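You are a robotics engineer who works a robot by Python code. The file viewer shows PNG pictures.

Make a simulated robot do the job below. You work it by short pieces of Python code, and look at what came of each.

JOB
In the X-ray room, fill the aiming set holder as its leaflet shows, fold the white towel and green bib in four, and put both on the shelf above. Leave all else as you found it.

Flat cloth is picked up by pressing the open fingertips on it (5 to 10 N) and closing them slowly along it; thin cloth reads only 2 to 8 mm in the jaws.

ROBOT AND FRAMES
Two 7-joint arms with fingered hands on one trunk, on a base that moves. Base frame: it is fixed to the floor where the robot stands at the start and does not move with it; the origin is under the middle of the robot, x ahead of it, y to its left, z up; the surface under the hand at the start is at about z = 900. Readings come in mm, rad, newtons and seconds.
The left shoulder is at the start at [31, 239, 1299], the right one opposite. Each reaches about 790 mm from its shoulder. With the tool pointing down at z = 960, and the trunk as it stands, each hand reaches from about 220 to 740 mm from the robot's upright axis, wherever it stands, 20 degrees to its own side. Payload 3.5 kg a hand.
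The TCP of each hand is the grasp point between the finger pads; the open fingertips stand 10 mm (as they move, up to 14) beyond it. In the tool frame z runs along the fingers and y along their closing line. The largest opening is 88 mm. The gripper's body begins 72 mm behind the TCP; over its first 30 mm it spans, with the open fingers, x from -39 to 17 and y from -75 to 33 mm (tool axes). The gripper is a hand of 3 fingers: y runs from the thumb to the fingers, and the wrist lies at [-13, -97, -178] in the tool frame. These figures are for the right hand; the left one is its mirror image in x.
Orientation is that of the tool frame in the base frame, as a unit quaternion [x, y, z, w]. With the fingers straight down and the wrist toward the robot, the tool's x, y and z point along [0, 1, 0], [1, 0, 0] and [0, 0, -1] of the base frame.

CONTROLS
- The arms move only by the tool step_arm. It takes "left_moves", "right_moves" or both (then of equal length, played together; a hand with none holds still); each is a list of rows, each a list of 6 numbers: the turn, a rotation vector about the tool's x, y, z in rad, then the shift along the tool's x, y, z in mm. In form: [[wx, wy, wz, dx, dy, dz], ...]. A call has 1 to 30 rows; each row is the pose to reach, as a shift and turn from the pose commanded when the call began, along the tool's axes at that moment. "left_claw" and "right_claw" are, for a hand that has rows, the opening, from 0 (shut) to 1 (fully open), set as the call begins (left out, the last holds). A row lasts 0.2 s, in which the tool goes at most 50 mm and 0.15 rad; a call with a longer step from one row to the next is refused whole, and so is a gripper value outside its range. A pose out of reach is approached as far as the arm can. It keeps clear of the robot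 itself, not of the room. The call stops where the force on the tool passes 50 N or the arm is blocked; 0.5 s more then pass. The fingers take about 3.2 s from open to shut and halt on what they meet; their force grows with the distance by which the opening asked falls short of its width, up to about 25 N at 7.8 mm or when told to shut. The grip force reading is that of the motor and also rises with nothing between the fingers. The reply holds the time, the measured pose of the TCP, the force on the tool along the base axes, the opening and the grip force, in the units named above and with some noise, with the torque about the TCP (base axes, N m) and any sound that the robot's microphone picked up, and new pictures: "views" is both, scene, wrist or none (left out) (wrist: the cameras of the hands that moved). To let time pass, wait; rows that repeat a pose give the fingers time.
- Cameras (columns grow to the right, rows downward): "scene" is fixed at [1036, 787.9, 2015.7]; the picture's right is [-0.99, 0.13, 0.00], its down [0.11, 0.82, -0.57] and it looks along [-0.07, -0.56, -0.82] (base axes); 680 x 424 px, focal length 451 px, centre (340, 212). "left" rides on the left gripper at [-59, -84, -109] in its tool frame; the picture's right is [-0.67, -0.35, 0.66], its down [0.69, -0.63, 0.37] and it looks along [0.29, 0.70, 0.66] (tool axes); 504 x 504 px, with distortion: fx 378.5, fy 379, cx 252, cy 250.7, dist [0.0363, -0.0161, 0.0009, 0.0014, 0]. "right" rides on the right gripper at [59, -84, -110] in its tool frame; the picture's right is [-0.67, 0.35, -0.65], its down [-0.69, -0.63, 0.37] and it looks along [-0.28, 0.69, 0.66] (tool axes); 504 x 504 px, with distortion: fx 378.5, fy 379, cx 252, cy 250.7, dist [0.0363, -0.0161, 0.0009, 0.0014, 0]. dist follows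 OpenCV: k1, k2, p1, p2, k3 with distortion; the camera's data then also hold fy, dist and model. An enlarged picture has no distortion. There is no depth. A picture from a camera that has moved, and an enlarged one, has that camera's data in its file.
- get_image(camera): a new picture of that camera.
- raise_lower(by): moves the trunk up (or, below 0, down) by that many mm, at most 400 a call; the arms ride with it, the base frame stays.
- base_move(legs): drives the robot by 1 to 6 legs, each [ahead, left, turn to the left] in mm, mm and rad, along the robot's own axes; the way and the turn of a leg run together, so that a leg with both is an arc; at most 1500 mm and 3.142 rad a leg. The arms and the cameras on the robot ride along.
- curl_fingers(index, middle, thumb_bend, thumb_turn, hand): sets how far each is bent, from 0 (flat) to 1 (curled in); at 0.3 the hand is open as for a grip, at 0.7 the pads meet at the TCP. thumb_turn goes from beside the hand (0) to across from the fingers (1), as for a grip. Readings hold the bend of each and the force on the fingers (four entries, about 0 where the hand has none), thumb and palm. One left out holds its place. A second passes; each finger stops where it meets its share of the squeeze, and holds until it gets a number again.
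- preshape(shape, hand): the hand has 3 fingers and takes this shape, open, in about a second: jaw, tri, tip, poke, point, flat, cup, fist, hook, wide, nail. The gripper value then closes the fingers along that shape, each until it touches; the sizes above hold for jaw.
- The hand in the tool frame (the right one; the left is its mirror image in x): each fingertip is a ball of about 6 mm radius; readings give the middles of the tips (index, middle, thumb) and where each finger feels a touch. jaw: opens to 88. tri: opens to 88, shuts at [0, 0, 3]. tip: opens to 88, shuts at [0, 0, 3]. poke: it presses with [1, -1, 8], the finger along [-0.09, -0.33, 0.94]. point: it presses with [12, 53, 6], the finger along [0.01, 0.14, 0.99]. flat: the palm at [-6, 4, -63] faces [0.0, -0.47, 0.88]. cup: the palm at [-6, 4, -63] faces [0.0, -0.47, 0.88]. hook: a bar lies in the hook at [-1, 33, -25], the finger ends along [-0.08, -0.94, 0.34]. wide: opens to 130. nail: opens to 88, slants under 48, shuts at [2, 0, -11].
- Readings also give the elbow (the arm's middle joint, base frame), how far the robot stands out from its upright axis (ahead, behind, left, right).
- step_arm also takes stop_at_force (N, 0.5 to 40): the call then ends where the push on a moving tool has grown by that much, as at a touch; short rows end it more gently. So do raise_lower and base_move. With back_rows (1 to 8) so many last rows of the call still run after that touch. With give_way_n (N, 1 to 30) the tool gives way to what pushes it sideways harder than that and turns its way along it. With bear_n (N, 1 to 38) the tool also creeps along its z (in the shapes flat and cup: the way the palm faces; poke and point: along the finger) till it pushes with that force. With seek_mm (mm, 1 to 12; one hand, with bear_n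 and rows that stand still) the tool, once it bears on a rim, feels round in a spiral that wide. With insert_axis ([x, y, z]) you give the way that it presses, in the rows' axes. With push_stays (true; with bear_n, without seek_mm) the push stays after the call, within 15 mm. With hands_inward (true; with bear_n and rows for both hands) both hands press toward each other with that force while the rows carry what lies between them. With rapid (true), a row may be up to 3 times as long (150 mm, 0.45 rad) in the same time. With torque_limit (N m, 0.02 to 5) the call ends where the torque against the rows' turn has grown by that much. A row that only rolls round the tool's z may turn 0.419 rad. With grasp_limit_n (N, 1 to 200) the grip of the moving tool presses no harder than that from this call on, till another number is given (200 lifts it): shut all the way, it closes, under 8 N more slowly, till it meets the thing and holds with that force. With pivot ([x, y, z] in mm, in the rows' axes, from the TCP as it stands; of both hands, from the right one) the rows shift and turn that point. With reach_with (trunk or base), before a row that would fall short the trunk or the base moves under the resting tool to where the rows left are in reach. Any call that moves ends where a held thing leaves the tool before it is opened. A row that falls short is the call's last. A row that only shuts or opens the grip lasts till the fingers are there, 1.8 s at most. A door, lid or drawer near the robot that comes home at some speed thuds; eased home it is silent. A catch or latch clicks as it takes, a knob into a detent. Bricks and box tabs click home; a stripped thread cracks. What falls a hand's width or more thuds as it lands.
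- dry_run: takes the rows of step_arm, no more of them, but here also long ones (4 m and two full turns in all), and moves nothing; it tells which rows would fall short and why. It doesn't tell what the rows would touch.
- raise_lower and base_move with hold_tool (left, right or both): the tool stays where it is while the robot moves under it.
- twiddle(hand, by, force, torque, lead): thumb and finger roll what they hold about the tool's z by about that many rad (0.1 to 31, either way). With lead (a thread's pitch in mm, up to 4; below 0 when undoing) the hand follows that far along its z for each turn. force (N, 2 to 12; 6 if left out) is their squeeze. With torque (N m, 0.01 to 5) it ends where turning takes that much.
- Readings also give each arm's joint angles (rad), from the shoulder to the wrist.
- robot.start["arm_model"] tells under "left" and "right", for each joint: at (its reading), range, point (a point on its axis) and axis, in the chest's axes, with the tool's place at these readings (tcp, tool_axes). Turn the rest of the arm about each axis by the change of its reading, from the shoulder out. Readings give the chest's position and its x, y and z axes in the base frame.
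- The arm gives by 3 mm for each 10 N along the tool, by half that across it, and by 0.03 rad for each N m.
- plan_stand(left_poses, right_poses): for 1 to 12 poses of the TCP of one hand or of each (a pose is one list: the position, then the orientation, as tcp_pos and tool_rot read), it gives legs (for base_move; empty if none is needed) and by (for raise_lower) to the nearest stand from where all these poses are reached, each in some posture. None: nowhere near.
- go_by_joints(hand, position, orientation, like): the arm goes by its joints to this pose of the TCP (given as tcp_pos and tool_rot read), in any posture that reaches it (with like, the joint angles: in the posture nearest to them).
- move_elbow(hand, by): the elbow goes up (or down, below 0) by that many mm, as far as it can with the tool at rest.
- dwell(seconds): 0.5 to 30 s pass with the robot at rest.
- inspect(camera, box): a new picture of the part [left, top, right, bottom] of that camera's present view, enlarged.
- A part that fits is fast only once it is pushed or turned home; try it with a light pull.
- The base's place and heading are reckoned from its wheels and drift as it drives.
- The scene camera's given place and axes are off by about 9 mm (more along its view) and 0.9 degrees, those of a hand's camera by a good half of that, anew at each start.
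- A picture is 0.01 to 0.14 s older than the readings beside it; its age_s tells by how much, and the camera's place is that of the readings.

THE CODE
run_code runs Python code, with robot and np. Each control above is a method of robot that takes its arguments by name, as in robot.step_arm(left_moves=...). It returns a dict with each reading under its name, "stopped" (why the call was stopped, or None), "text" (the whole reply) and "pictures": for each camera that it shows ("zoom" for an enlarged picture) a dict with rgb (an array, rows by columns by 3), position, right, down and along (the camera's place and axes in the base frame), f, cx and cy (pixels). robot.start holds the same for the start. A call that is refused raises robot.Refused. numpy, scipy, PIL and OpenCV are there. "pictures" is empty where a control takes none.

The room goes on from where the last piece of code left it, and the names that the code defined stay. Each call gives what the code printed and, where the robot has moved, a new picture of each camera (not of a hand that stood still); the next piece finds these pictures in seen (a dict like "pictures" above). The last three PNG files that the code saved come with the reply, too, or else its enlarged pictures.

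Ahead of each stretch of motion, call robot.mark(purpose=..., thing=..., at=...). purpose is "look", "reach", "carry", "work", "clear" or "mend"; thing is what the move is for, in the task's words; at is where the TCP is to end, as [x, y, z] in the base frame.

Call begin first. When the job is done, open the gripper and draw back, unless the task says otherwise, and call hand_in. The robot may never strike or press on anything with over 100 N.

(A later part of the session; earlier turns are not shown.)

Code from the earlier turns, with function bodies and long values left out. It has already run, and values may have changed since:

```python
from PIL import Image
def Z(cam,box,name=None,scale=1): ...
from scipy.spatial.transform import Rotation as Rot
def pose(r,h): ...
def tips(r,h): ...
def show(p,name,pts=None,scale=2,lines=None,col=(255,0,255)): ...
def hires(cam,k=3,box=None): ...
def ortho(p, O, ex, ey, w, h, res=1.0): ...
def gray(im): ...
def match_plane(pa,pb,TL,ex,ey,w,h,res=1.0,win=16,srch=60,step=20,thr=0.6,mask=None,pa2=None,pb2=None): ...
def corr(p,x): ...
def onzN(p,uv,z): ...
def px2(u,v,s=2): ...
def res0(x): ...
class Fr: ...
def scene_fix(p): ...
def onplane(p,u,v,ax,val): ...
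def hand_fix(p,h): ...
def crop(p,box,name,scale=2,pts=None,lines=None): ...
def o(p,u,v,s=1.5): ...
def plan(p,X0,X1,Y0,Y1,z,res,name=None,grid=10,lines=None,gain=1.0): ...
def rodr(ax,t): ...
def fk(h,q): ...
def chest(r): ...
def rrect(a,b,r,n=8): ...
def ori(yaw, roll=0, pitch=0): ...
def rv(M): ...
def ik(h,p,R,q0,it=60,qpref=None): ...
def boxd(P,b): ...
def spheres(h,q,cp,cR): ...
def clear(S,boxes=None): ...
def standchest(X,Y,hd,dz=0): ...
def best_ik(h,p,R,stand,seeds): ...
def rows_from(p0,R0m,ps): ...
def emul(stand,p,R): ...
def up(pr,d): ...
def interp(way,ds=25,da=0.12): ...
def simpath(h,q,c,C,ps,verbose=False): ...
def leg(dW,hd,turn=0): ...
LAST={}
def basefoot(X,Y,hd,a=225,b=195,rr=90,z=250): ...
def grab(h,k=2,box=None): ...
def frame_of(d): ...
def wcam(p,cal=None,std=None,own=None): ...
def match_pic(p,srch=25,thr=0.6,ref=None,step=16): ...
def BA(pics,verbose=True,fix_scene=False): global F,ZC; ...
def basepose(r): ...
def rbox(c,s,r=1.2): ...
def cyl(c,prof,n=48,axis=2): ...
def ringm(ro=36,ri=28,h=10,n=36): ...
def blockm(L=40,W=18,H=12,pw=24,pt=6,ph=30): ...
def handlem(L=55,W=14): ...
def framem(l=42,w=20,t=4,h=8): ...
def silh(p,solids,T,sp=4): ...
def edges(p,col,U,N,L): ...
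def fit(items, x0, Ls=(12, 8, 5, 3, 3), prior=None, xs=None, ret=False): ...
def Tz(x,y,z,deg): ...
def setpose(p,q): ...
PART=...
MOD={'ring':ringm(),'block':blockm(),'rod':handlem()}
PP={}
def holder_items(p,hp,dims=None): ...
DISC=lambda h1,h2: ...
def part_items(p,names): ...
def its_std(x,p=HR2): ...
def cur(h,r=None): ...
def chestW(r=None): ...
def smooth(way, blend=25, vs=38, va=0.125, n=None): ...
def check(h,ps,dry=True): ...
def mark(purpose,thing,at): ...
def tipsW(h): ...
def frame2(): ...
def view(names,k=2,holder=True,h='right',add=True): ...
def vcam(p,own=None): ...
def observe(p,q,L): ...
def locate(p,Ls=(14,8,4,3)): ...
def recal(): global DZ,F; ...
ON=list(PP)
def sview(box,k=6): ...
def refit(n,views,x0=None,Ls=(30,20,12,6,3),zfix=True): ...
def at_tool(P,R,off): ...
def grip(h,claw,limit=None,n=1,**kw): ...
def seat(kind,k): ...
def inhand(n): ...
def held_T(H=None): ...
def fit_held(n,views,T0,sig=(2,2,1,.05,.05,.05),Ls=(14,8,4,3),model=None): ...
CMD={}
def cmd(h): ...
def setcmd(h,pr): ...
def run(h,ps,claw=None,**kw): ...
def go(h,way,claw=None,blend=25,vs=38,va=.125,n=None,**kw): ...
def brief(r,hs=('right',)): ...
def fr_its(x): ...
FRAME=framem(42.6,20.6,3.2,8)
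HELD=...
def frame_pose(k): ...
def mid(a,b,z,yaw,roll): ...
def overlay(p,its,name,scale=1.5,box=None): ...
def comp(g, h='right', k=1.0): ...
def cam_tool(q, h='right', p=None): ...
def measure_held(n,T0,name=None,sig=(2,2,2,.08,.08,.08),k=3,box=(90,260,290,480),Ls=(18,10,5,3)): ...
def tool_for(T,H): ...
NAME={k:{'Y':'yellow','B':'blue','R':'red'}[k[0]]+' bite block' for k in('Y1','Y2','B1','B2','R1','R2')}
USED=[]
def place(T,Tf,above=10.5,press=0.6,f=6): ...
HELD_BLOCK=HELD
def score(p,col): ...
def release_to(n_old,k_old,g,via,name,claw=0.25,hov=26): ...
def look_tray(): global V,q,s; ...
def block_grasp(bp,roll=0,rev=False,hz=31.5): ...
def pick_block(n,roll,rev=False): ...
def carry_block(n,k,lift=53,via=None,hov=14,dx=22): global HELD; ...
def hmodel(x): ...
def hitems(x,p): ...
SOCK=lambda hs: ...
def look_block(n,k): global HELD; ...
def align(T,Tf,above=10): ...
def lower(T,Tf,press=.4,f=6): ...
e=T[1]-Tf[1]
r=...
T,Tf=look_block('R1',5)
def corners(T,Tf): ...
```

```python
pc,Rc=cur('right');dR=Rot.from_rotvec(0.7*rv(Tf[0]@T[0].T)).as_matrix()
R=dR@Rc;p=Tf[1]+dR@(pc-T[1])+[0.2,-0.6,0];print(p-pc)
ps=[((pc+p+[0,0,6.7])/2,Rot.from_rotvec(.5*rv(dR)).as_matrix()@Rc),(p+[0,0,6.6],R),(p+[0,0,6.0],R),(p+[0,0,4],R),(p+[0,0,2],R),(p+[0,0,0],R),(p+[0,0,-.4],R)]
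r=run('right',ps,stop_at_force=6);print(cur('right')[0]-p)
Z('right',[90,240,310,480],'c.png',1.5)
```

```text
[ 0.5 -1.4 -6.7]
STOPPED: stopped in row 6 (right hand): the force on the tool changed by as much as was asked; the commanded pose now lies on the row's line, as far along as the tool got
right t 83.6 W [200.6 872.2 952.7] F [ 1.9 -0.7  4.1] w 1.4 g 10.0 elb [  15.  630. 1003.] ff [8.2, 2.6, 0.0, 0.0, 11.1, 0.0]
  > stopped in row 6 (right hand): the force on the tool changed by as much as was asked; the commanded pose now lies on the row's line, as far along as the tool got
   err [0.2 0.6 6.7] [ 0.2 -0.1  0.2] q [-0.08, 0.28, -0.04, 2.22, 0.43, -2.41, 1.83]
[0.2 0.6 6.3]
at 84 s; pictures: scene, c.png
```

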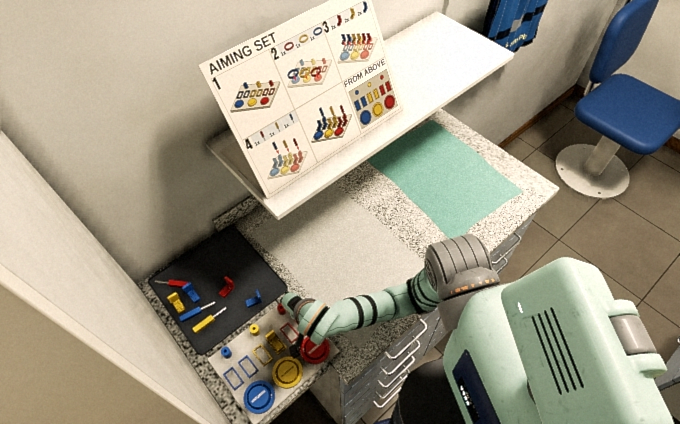

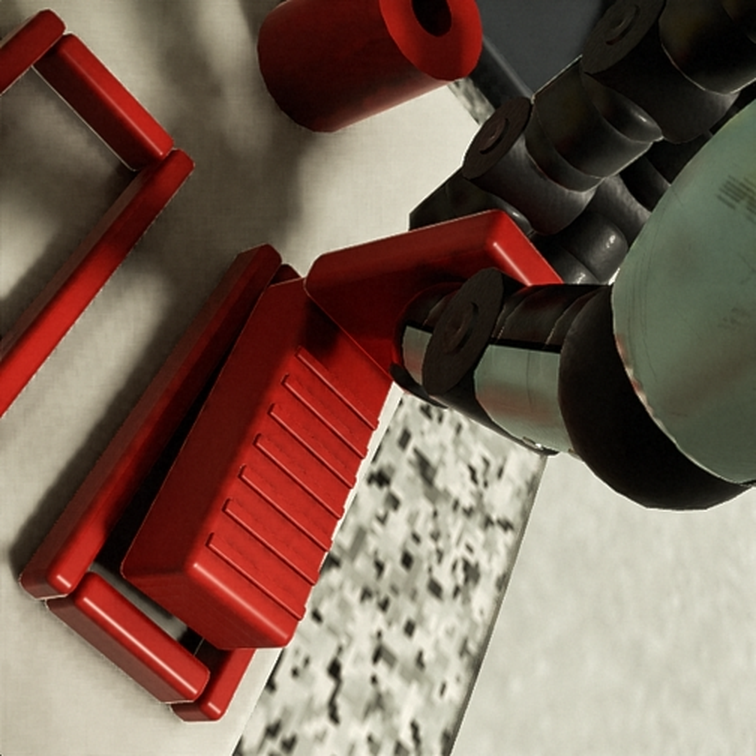

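```python
print(r['right_fingertips'],r['right_touch'],r['right_bend'])
T,Tf=look_block('R1',5);corners(T,Tf)
print('held',HELD[1],np.degrees(rv(HELD[0]@HELD_BLOCK[0].T)),HELD_BLOCK[1])
s=sview([265,295,335,360],6);overlay(s,[(None,'r',MOD['block'],T),(None,'r',FRAME,Tf)],'c.png',2.5)
```

```text
[[5.0, 5.7, 3.8], [-9.2, 6.0, 2.9], [0.4, -7.9, 2.4]] [[5.1, 0.6, 4.0], [-8.7, 1.7, 1.8], [-0.7, -3.6, 3.6]] [0.69, 0.7, 0.68, 1.0]
locate n 786 med 0.89 true-told TCP [ 0.4 -0.5  0.1] rot [0.4 0.2 0. ]
held R1 shift [-0.3  0.5  0.1] rot [3.4 0.7 3.8] ([263], 0.32)
block [183.  870.  918.7] target [183.  869.4 911.8] rot [5.1 0.9 4.8]
corners in frame [[ 19.2  11.3   7.5]
 [ 20.6  -6.6   5.9]
 [-20.7   7.9   7.9]
 [-19.2  -9.9   6.3]]
held [  3.4 -21.2  32.1] [ 3.5 14.  -2.7] [ -2.9 -19.   34.8]
at 84 s; pictures: b.png, a.png, c.png
```

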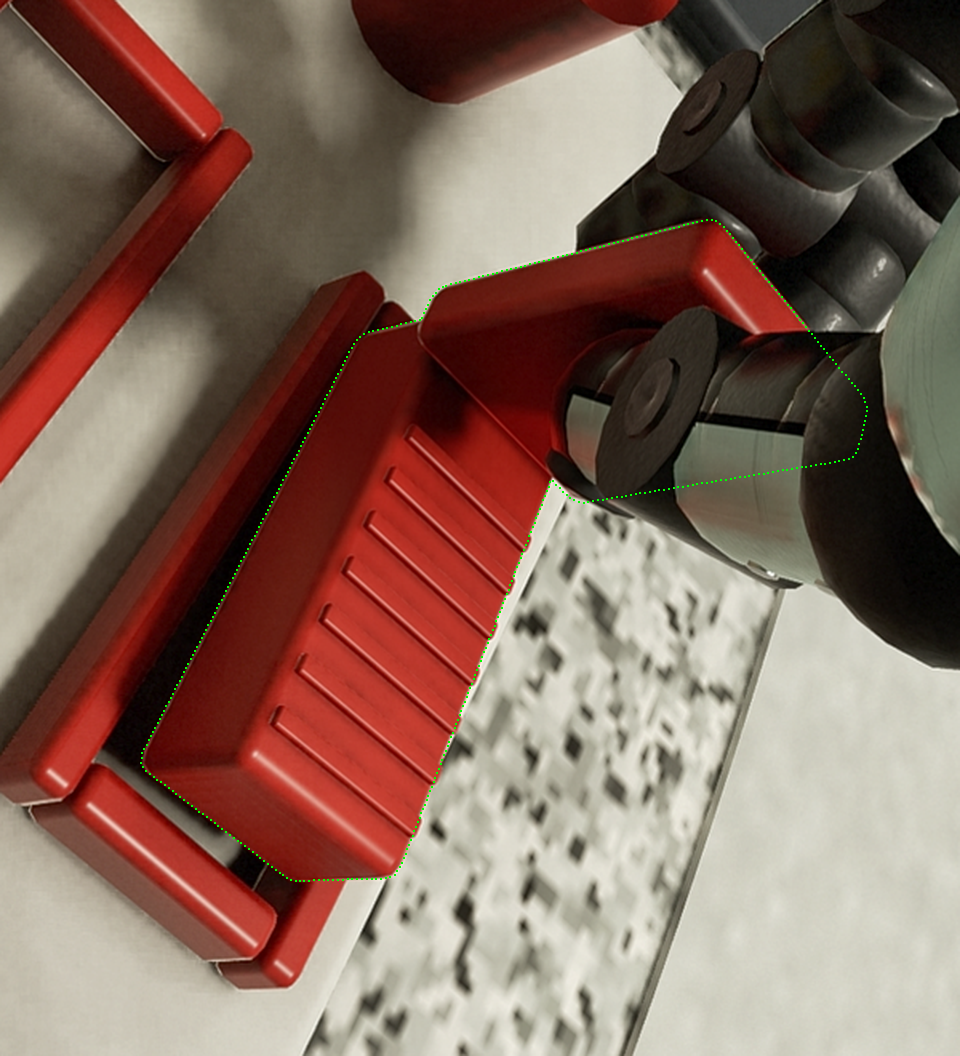

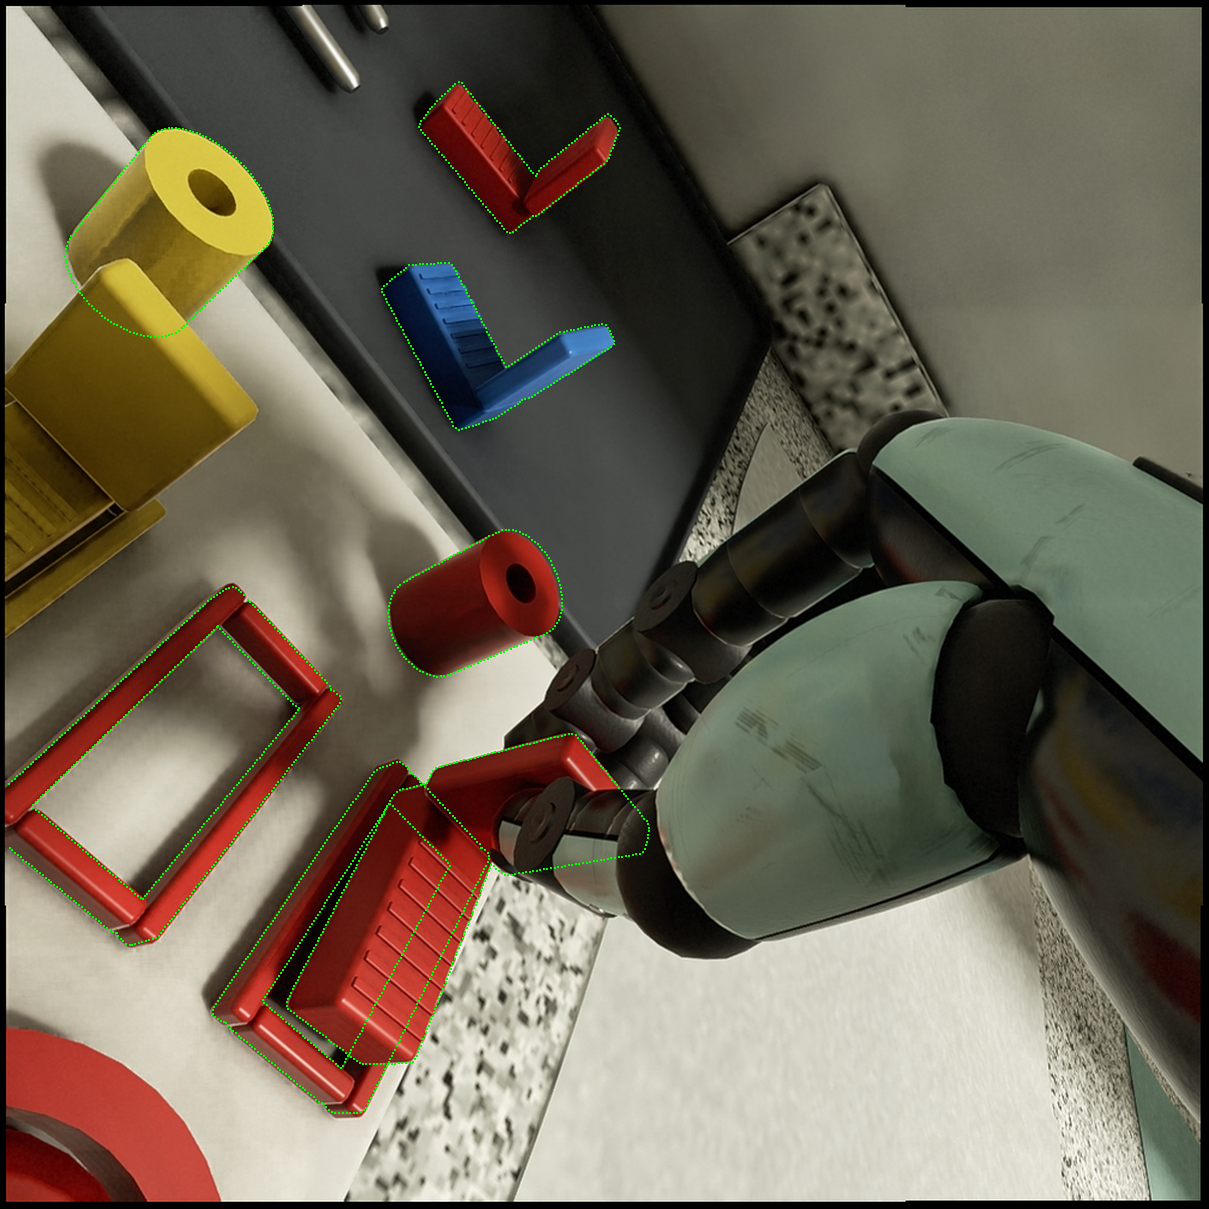

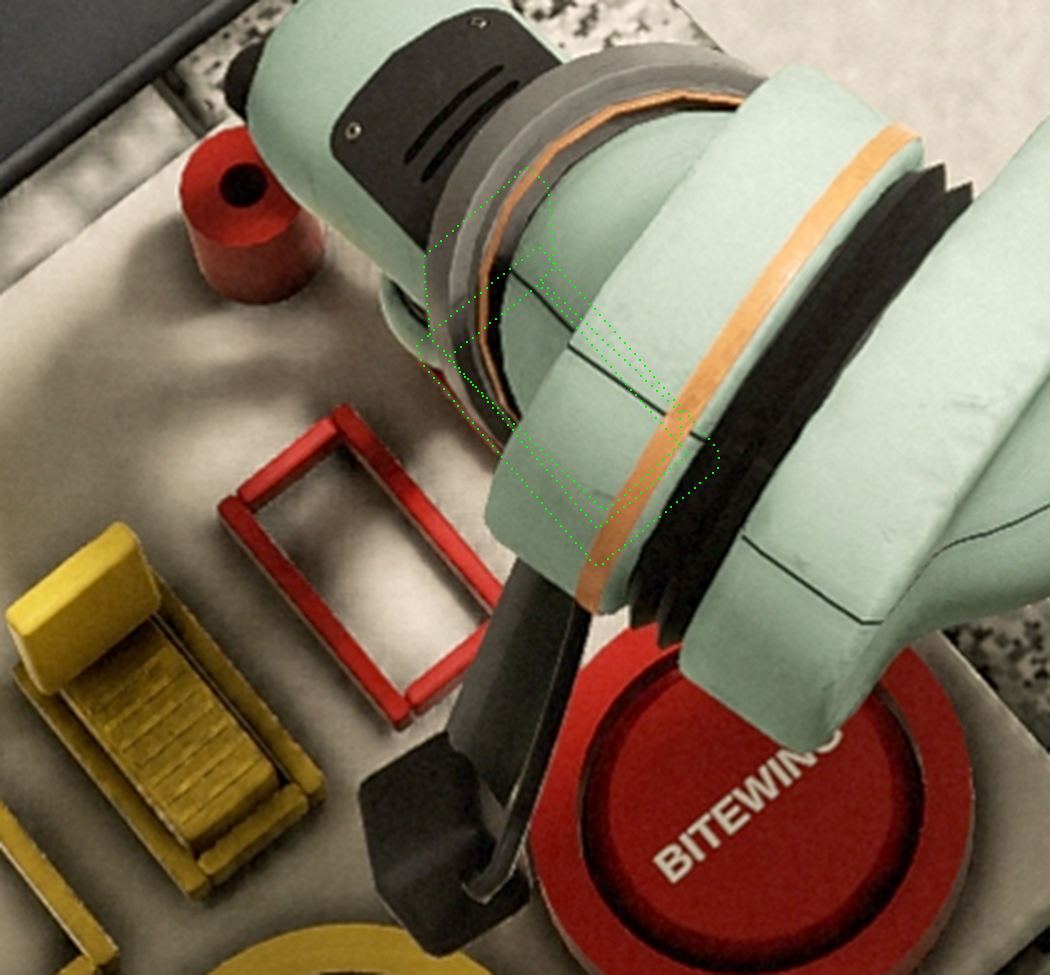

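```python
pc,Rc=cur('right');dR=Rot.from_rotvec(0.75*rv(Tf[0]@T[0].T)).as_matrix()
R=dR@Rc;p=Tf[1]+dR@(pc-T[1])
r=run('right',[(pc+[0,0,3.5],Rc),(pc+[0,0,4],Rc),(p+[0,0,10.8],R),(p+[0,0,10.8],R)])
print(r['right_fingertips'],r['right_touch'])
T,Tf=look_block('R1',5);corners(T,Tf)
```

```text
right t 84.7 W [201.1 872.2 955.5] F [ 1.7 -1.7 -0.8] w 0.7 g 10.4 elb [  4. 653. 998.] ff [7.4, 2.7, 0.1, 0.0, 10.1, 0.1]
   err [ 0.7 -0.4 -1.1] [-0.  -0.2  0. ] q [-0.03, 0.21, -0.03, 2.18, 0.38, -2.51, 1.84]
[[5.9, 4.8, 4.9], [-10.2, 6.3, 2.6], [0.4, -7.9, 2.4]] [[5.8, 1.0, 4.1], [-10.0, 2.3, 2.6], [2.1, -4.4, 3.3]]
locate n 754 med 0.46 true-told TCP [ 0.4  0.2 -0.2] rot [-0.4 -0.2  0.1]
held R1 shift [ 0.2 -1.9 -0.8] rot [-4.  -0.  -2.1] ([266], 0.39)
block [184.2 867.2 920.2] target [183.  869.4 911.8] rot [-3.5 -0.3 -0.8]
corners in frame [[ 21.3   6.6   8. ]
 [ 21.1 -11.4   9.1]
 [-18.7   7.1   7.7]
 [-18.9 -10.8   8.8]]
at 85 s; pictures: scene, right, b.png, a.png
```

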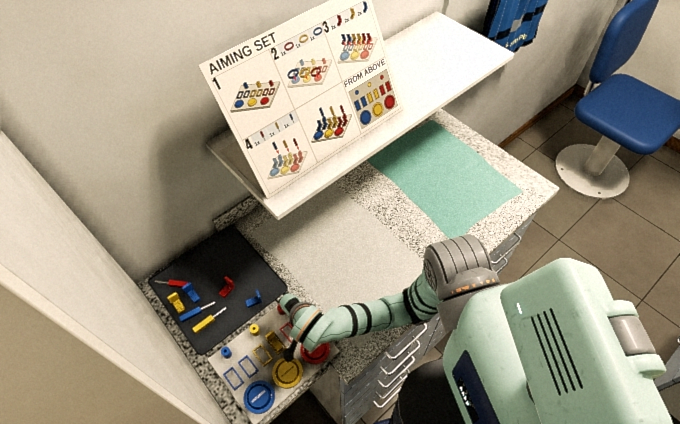

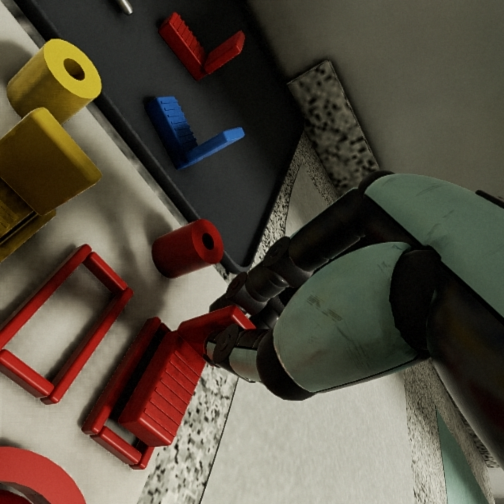

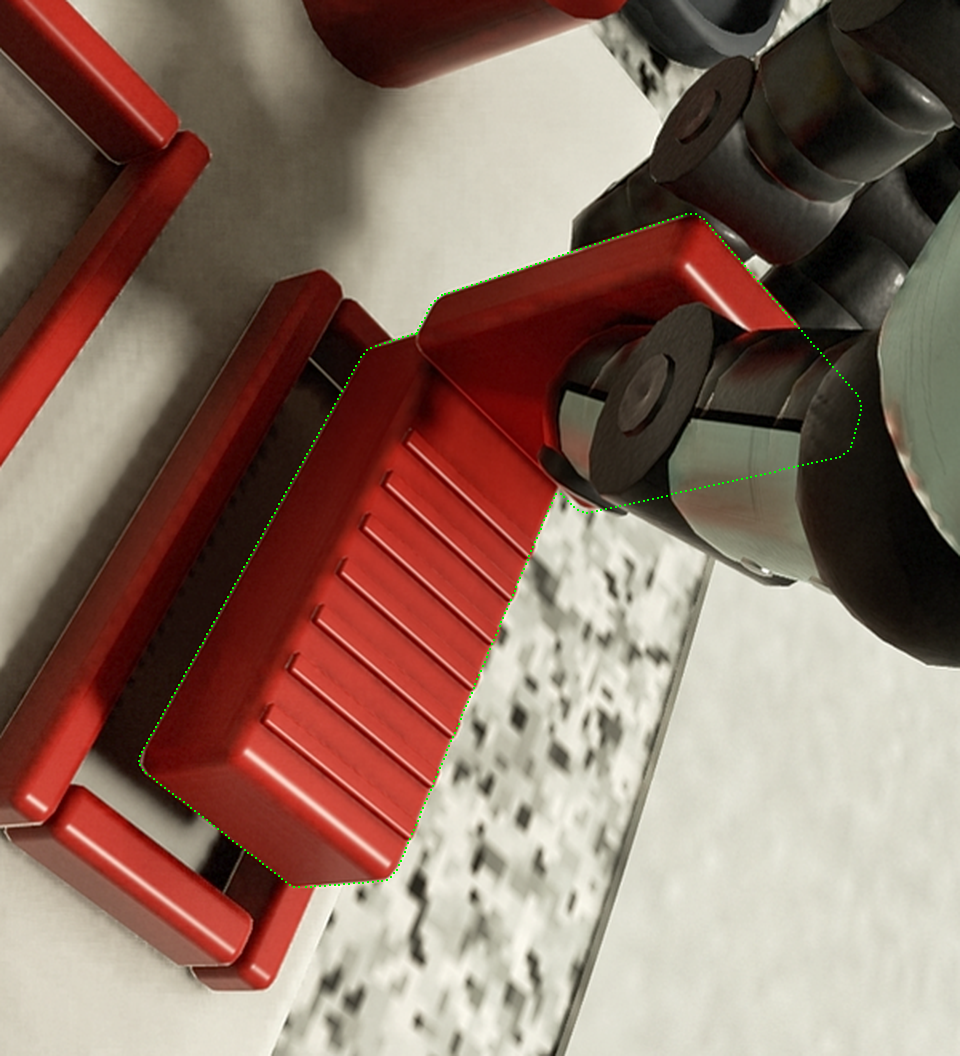

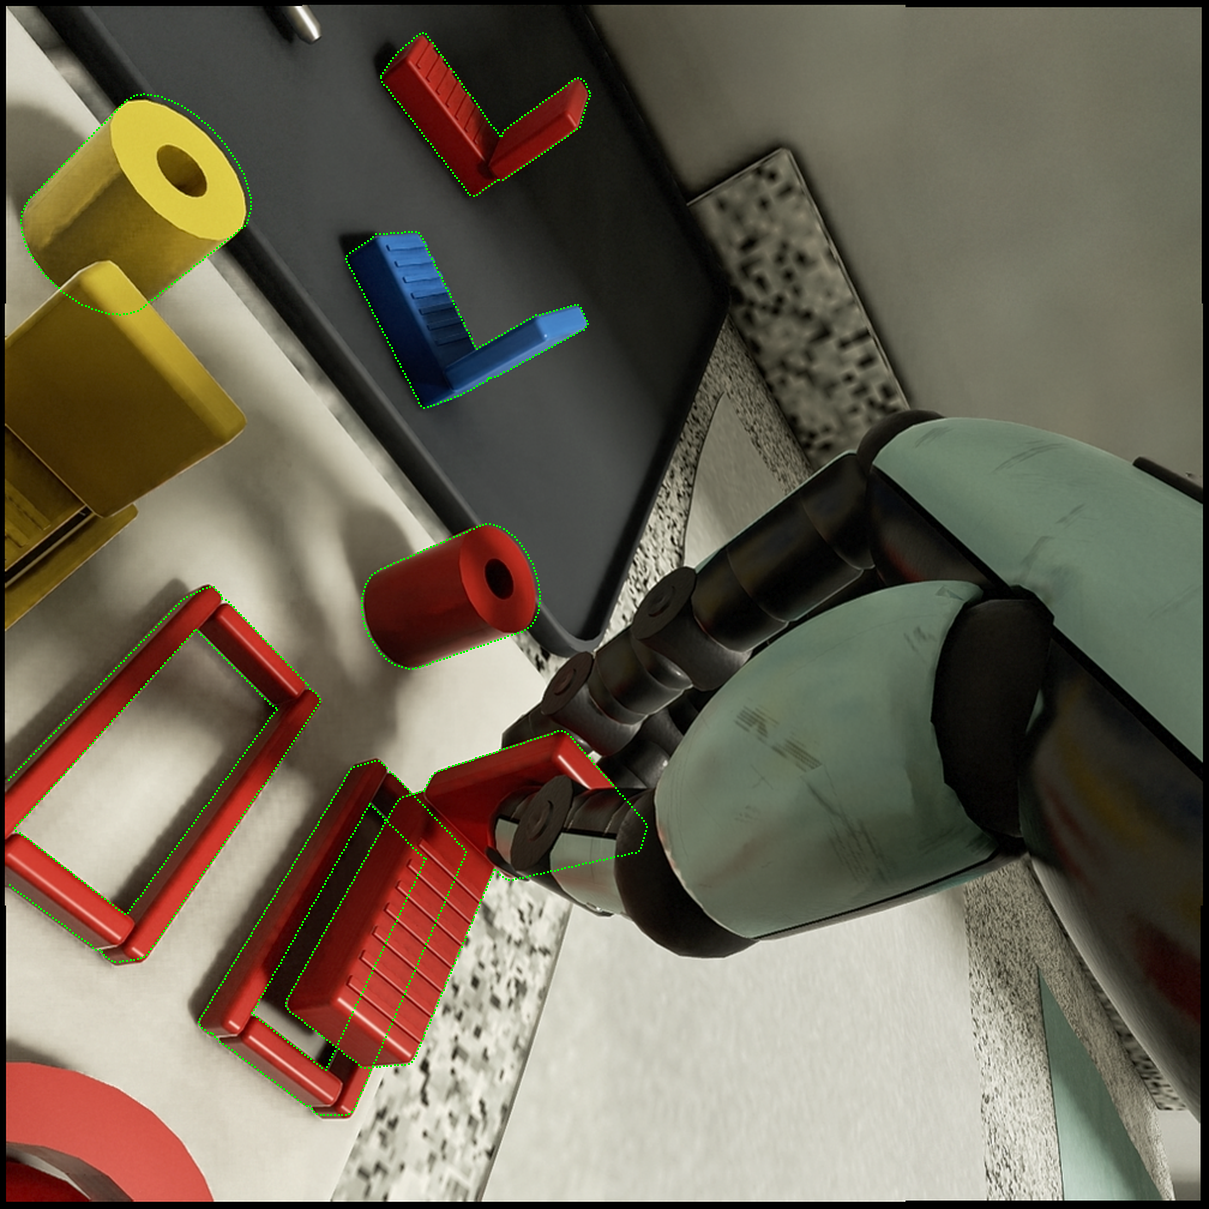

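```python
def corners(T,Tf):
    c=np.array([[20,9,0],[20,-9,0],[-20,9,0],[-20,-9,0.]]);c=(c@T[0].T+T[1]-Tf[1])@Tf[0]
    m=min(21.3-np.abs(c[:,0]).max(),10.3-np.abs(c[:,1]).max());print('corners',c.ravel(),'margin',round(m,2));return m
def straight_down(T,Tf,press=.5,f=6,k=1.0):
    p,R=cmd('right');e=Tf[1]-T[1];h=-e[2];p=p+[k*e[0],k*e[1],e[2]]
    ps=[(p+[0,0,z],R) for z in ([h-.5] if h<11 else [h-1,10])+[7,4,1.5,-press]]
    r=run('right',ps,stop_at_force=f);d=cur('right')[0]-p;print('final above target',d);return d[2]<2
p,R=cmd('right');e=Tf[1]-T[1]
r=run('right',[(p+[e[0]/2,e[1]/2,0.8],R),(p+[e[0],e[1],0.8],R)])
T,Tf=look_block('R1',5)
if corners(T,Tf)>0.0:
    straight_down(T,Tf,k=.7);Z('right',[90,240,310,480],'c.png',1.5)
```

```text
right t 85.5 W [199.4 873.7 956.3] F [ 1.6 -1.5 -0.4] w 0.5 g 9.8 elb [  3. 656. 998.] ff [7.4, 2.3, 0.0, 0.1, 9.6, 0.0]
   err [ 0.1 -1.  -1.1] [-0.  -0.2  0. ] q [-0.02, 0.2, -0.03, 2.18, 0.38, -2.52, 1.84]
locate n 746 med 0.45 true-told TCP [ 0.5 -0.2 -0.3] rot [-0.3 -0.1  0.1]
held R1 shift [-0.1  0.5  0.1] rot [1.1 0.4 1.2] ([265], 0.34)
block [182.4 868.8 921. ] target [183.  869.4 911.8] rot [-2.4  0.   0.5]
corners [ 19.3   8.6   8.8  19.4  -9.4   9.5 -20.7   8.3   8.8 -20.6  -9.7   9.6] margin 0.57
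STOPPED: stopped in row 5 (right hand): the force on the tool changed by as much as was asked; the commanded pose now lies on the row's line, as far along as the tool got
right t 86.9 W [199.6 874.8 953.8] F [ 2.3 -1.7  2.3] w 0.5 g 9.7 elb [  3. 655. 998.] ff [7.9, 2.7, 0.0, 0.0, 9.8, 0.1]
  > stopped in row 5 (right hand): the force on the tool changed by as much as was asked; the commanded pose now lies on the row's line, as far along as the tool got
   err [-0.2 -0.4  6.1] [-0.  -0.2  0. ] q [-0.02, 0.2, -0.03, 2.17, 0.37, -2.5, 1.84]
final above target [-0.2 -0.4  5.6]
at 87 s; pictures: scene, b.png, a.png, c.png
```

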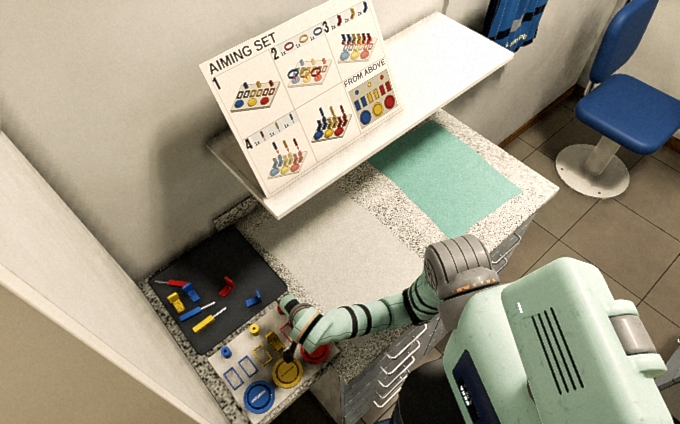

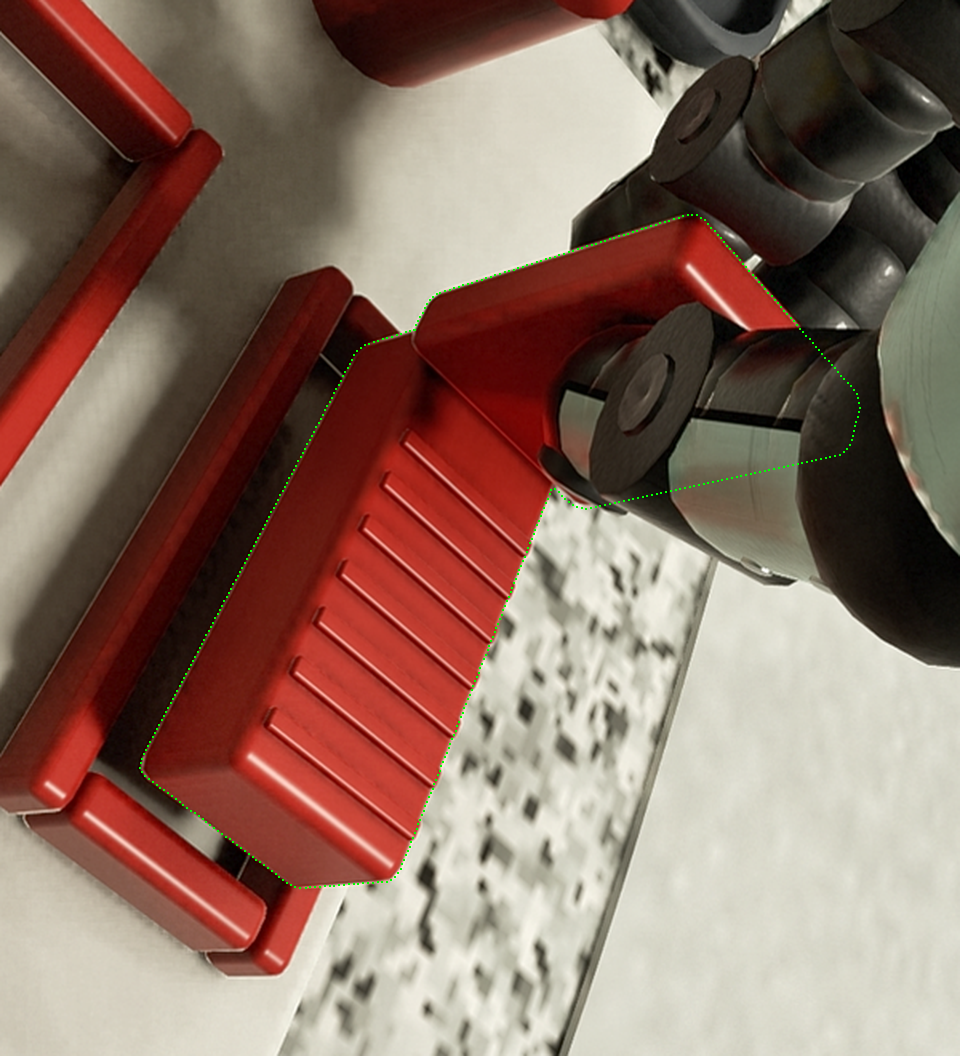

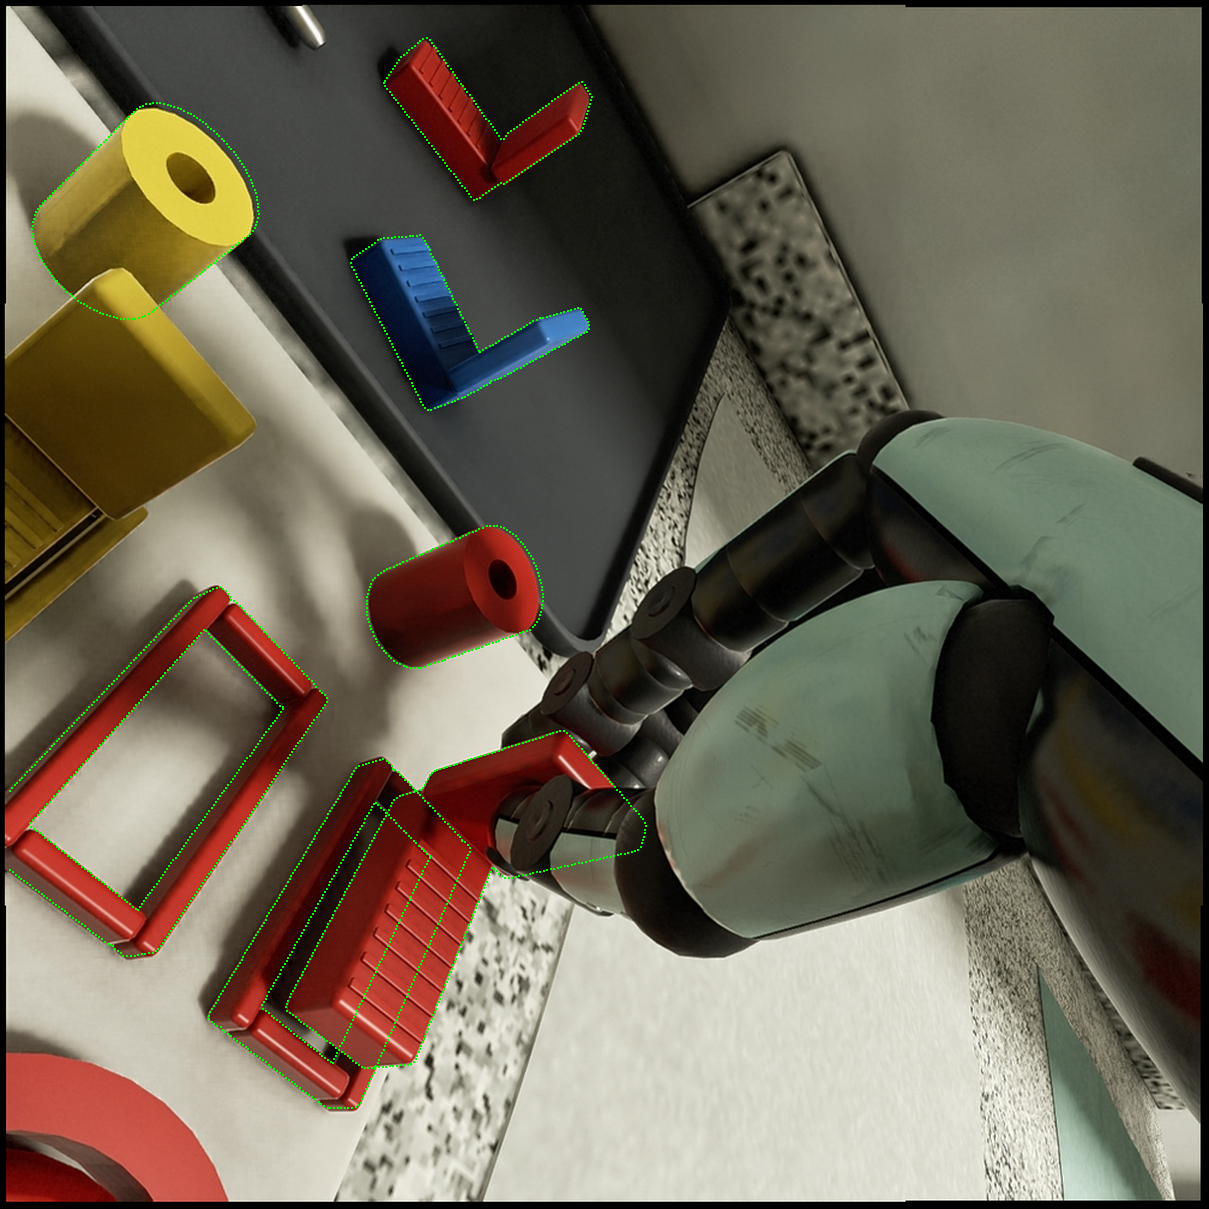

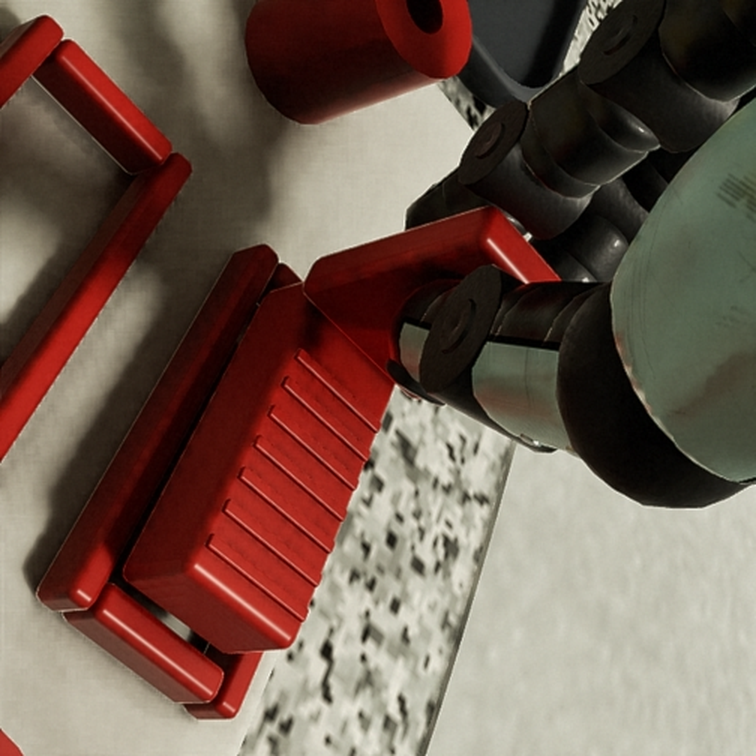

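```python
T,Tf=look_block('R1',5);corners(T,Tf)
print('plate centre in tool',HELD[0]@[17,0,31.5]+HELD[1],'Y2:',HELD_BLOCK[0]@[17,0,31.5]+HELD_BLOCK[1],LAST['r']['right_touch'])
p=hires('right',6,(90,290,240,480));im=(255*(p['rgb']/255.)**.6).astype(np.uint8);Image.fromarray(im).save('c.png')
s=sview([265,295,335,360],6);overlay(s,[(None,'r',MOD['block'],T),(None,'r',FRAME,Tf)],'a.png',2.5)
```

```text
locate n 734 med 0.45 true-told TCP [ 0.4 -0.1 -0.3] rot [-0.1 -0.1  0.1]
held R1 shift [-0.1  0.4  0.6] rot [ 0.7 -0.   0.3] ([268], 0.32)
block [182.4 870.4 919.2] target [183.  869.4 911.8] rot [-1.5  0.1  0.7]
corners [ 19.3  10.3   7.1  19.5  -7.6   7.5 -20.7   9.8   7.2 -20.5  -8.2   7.6] margin -0.04
plate centre in tool [-2.5 -0.7  3.4] Y2: [-2.5 -0.7  4. ] [[5.4, 1.4, 4.0], [-9.4, 2.3, 2.7], [1.0, -4.1, 2.5]]
at 87 s; pictures: b.png, c.png, a.png
```

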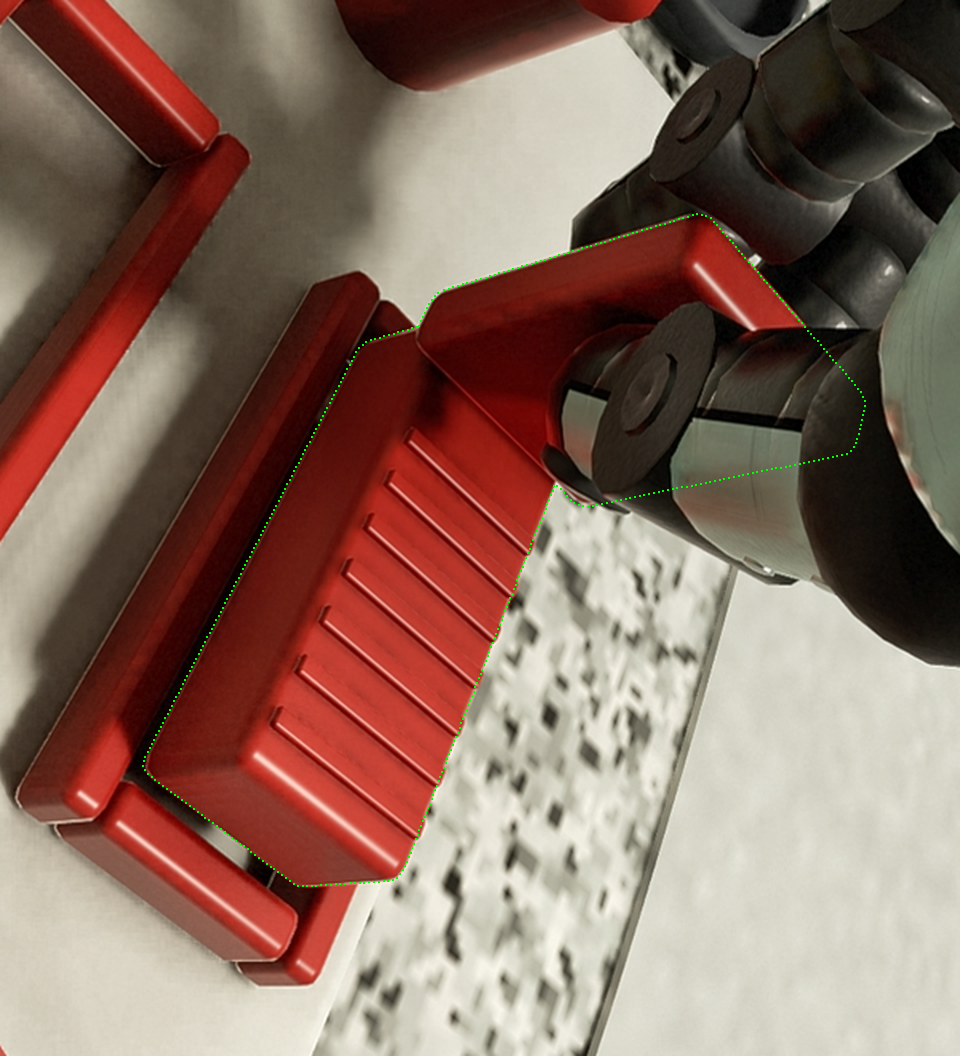

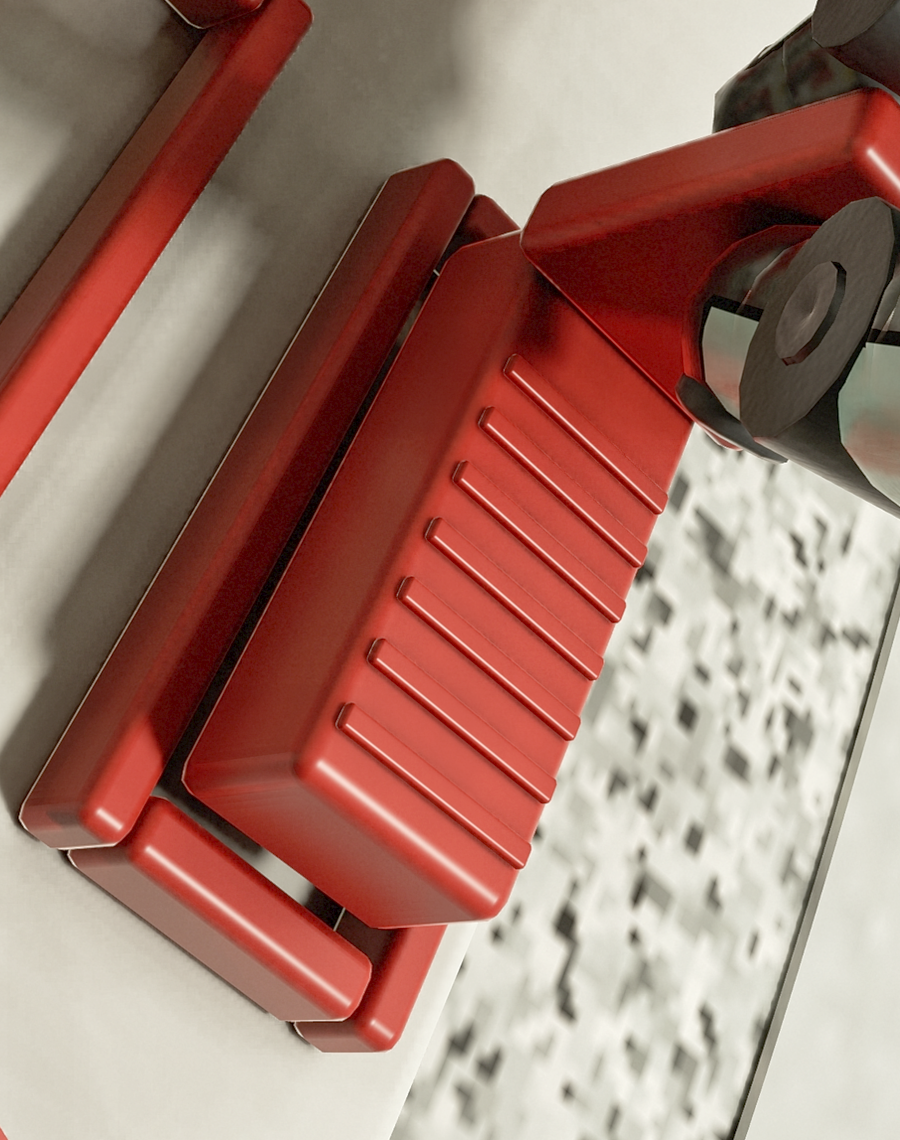

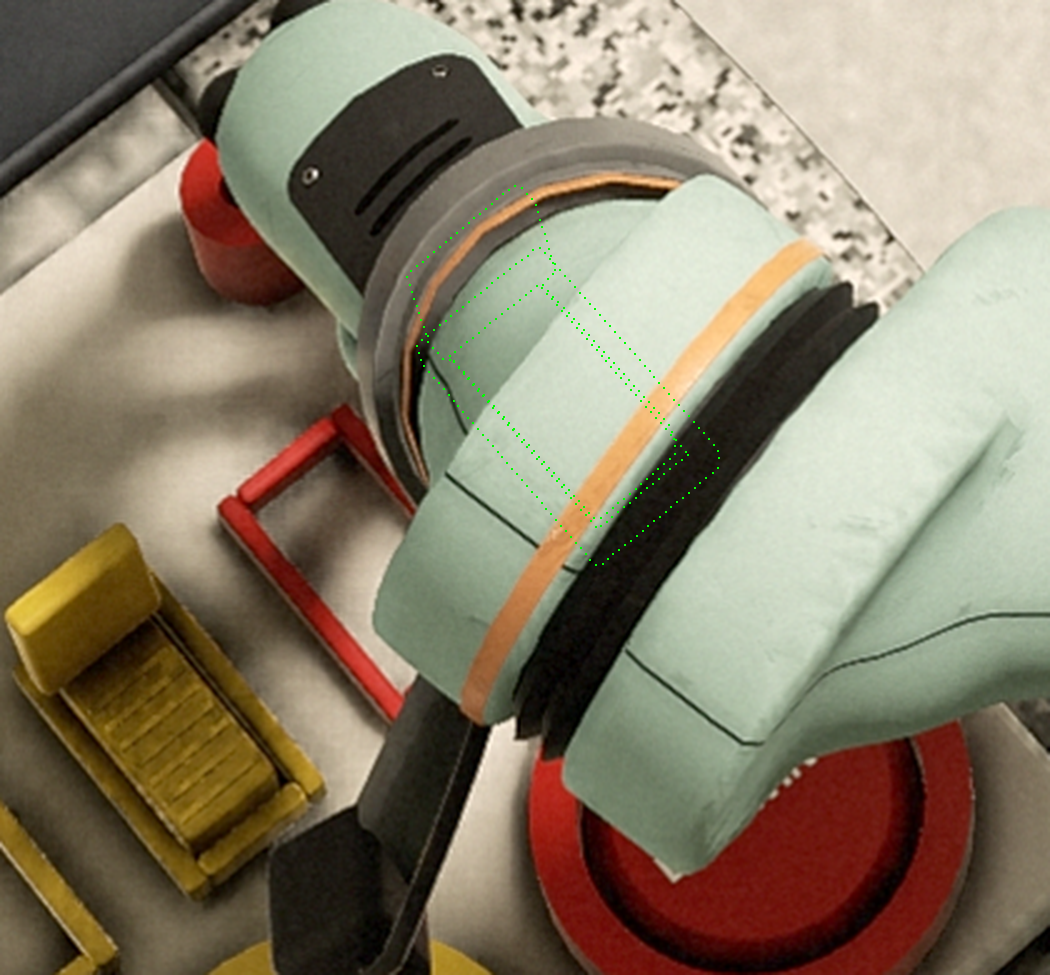

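```python
pm,Rm_=cur('right');setcmd('right',(pm+[0.2,0.4,0],Rm_));p,R=cmd('right')
t=p+[0.7,-1.3,-7.4]
ps=[(p+[0,0,2.2],R),(t+[0,-.3,10],R),(t+[0,0,9],R),(t+[0,0,7],R),(t+[0,0,4],R),(t+[0,0,1.5],R),(t+[0,0,-.5],R)]
r=run('right',ps,stop_at_force=6);print(cur('right')[0]-t)
Z('right',[90,240,310,480],'c.png',1.5)
```

```text
right t 88.7 W [200.5 873.  946.7] F [ 2.2 -0.9  3.9] w 0.5 g 10.1 elb [  5. 649. 998.] ff [7.8, 2.5, 0.1, 0.1, 10.1, 0.1]
   err [ 0.1 -0.9  0.8] [ 0. -0.  0.] q [-0.04, 0.22, -0.04, 2.15, 0.36, -2.47, 1.84]
[ 0.1 -0.9  0.3]
at 89 s; pictures: scene, right, c.png
```

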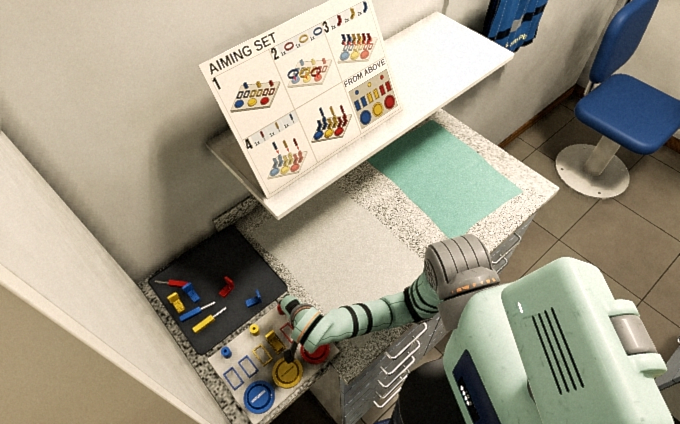

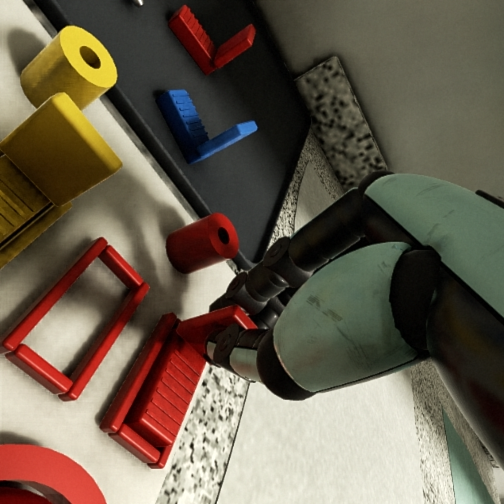

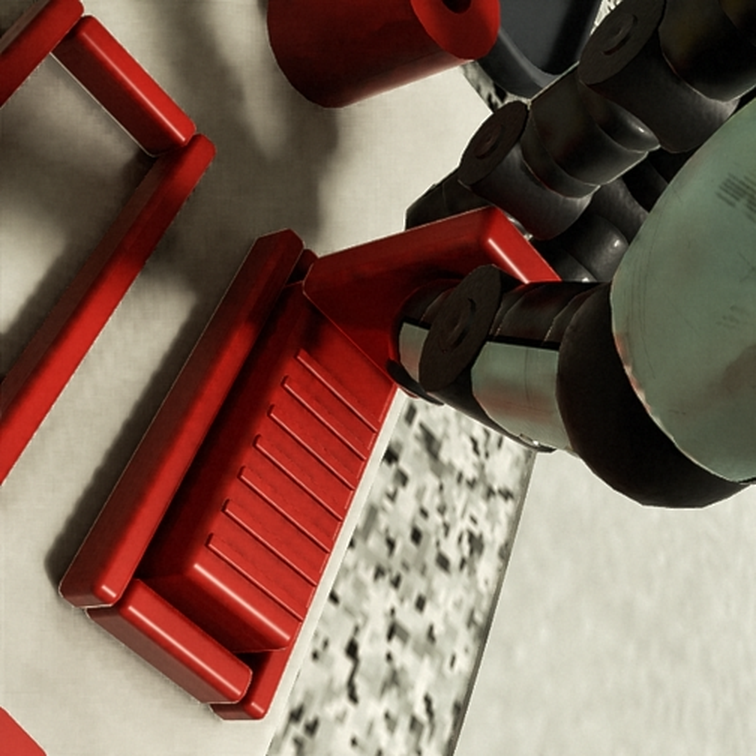

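```python
CMD.pop('right',None);pm,Rm_=cur('right');setcmd('right',(t+[0,0.0,-.5],R))
g=block_grasp(PP['R2'],0)
release_to('R1',5,g,[(np.array([310,915,985.]),ori(-40,-2))],NAME['R2'])
```

```text
sim err 0.2 {'counter': (45, 15, 1), 'cupboard': (43, 3, 12)} q [ 0.91  0.37  0.71  0.72  0.05 -2.38  2.75] q4 0.72 2.17
dry: every row is in reach
right t 90.1 W [200.6 873.  945.4] F [ 2.  -0.4  0.4] w 20.9 g 0.0 elb [  5. 649. 998.] ff [0.0, 0.0, 0.0, 0.0, 0.1, 0.0]
   tips [[5.2, 17.5, 3.8], [-8.7, 17.0, 2.9], [0.3, -18.2, 2.2]]
right t 93.6 W [395.3 947.6 963.1] F [1.7 0.3 0.3] w 21.1 g 0.0 elb [ 129.  866. 1145.] ff [0.0, 0.0, 0.1, 0.1, 0.0, 0.0]
   err [ 0.3 -0.8 -2.1] [-0.3  0.2 -0.1] q [0.9, 0.36, 0.73, 0.75, 0.04, -2.4, 2.74]
locate n 284 med 0.37 true-told TCP [ 0.2 -0.3  0.5] rot [ 0.1 -0.4  0.1]
clear (44, 'cupboard', 3)
at 94 s; pictures: scene, right, a.png, b.png
```

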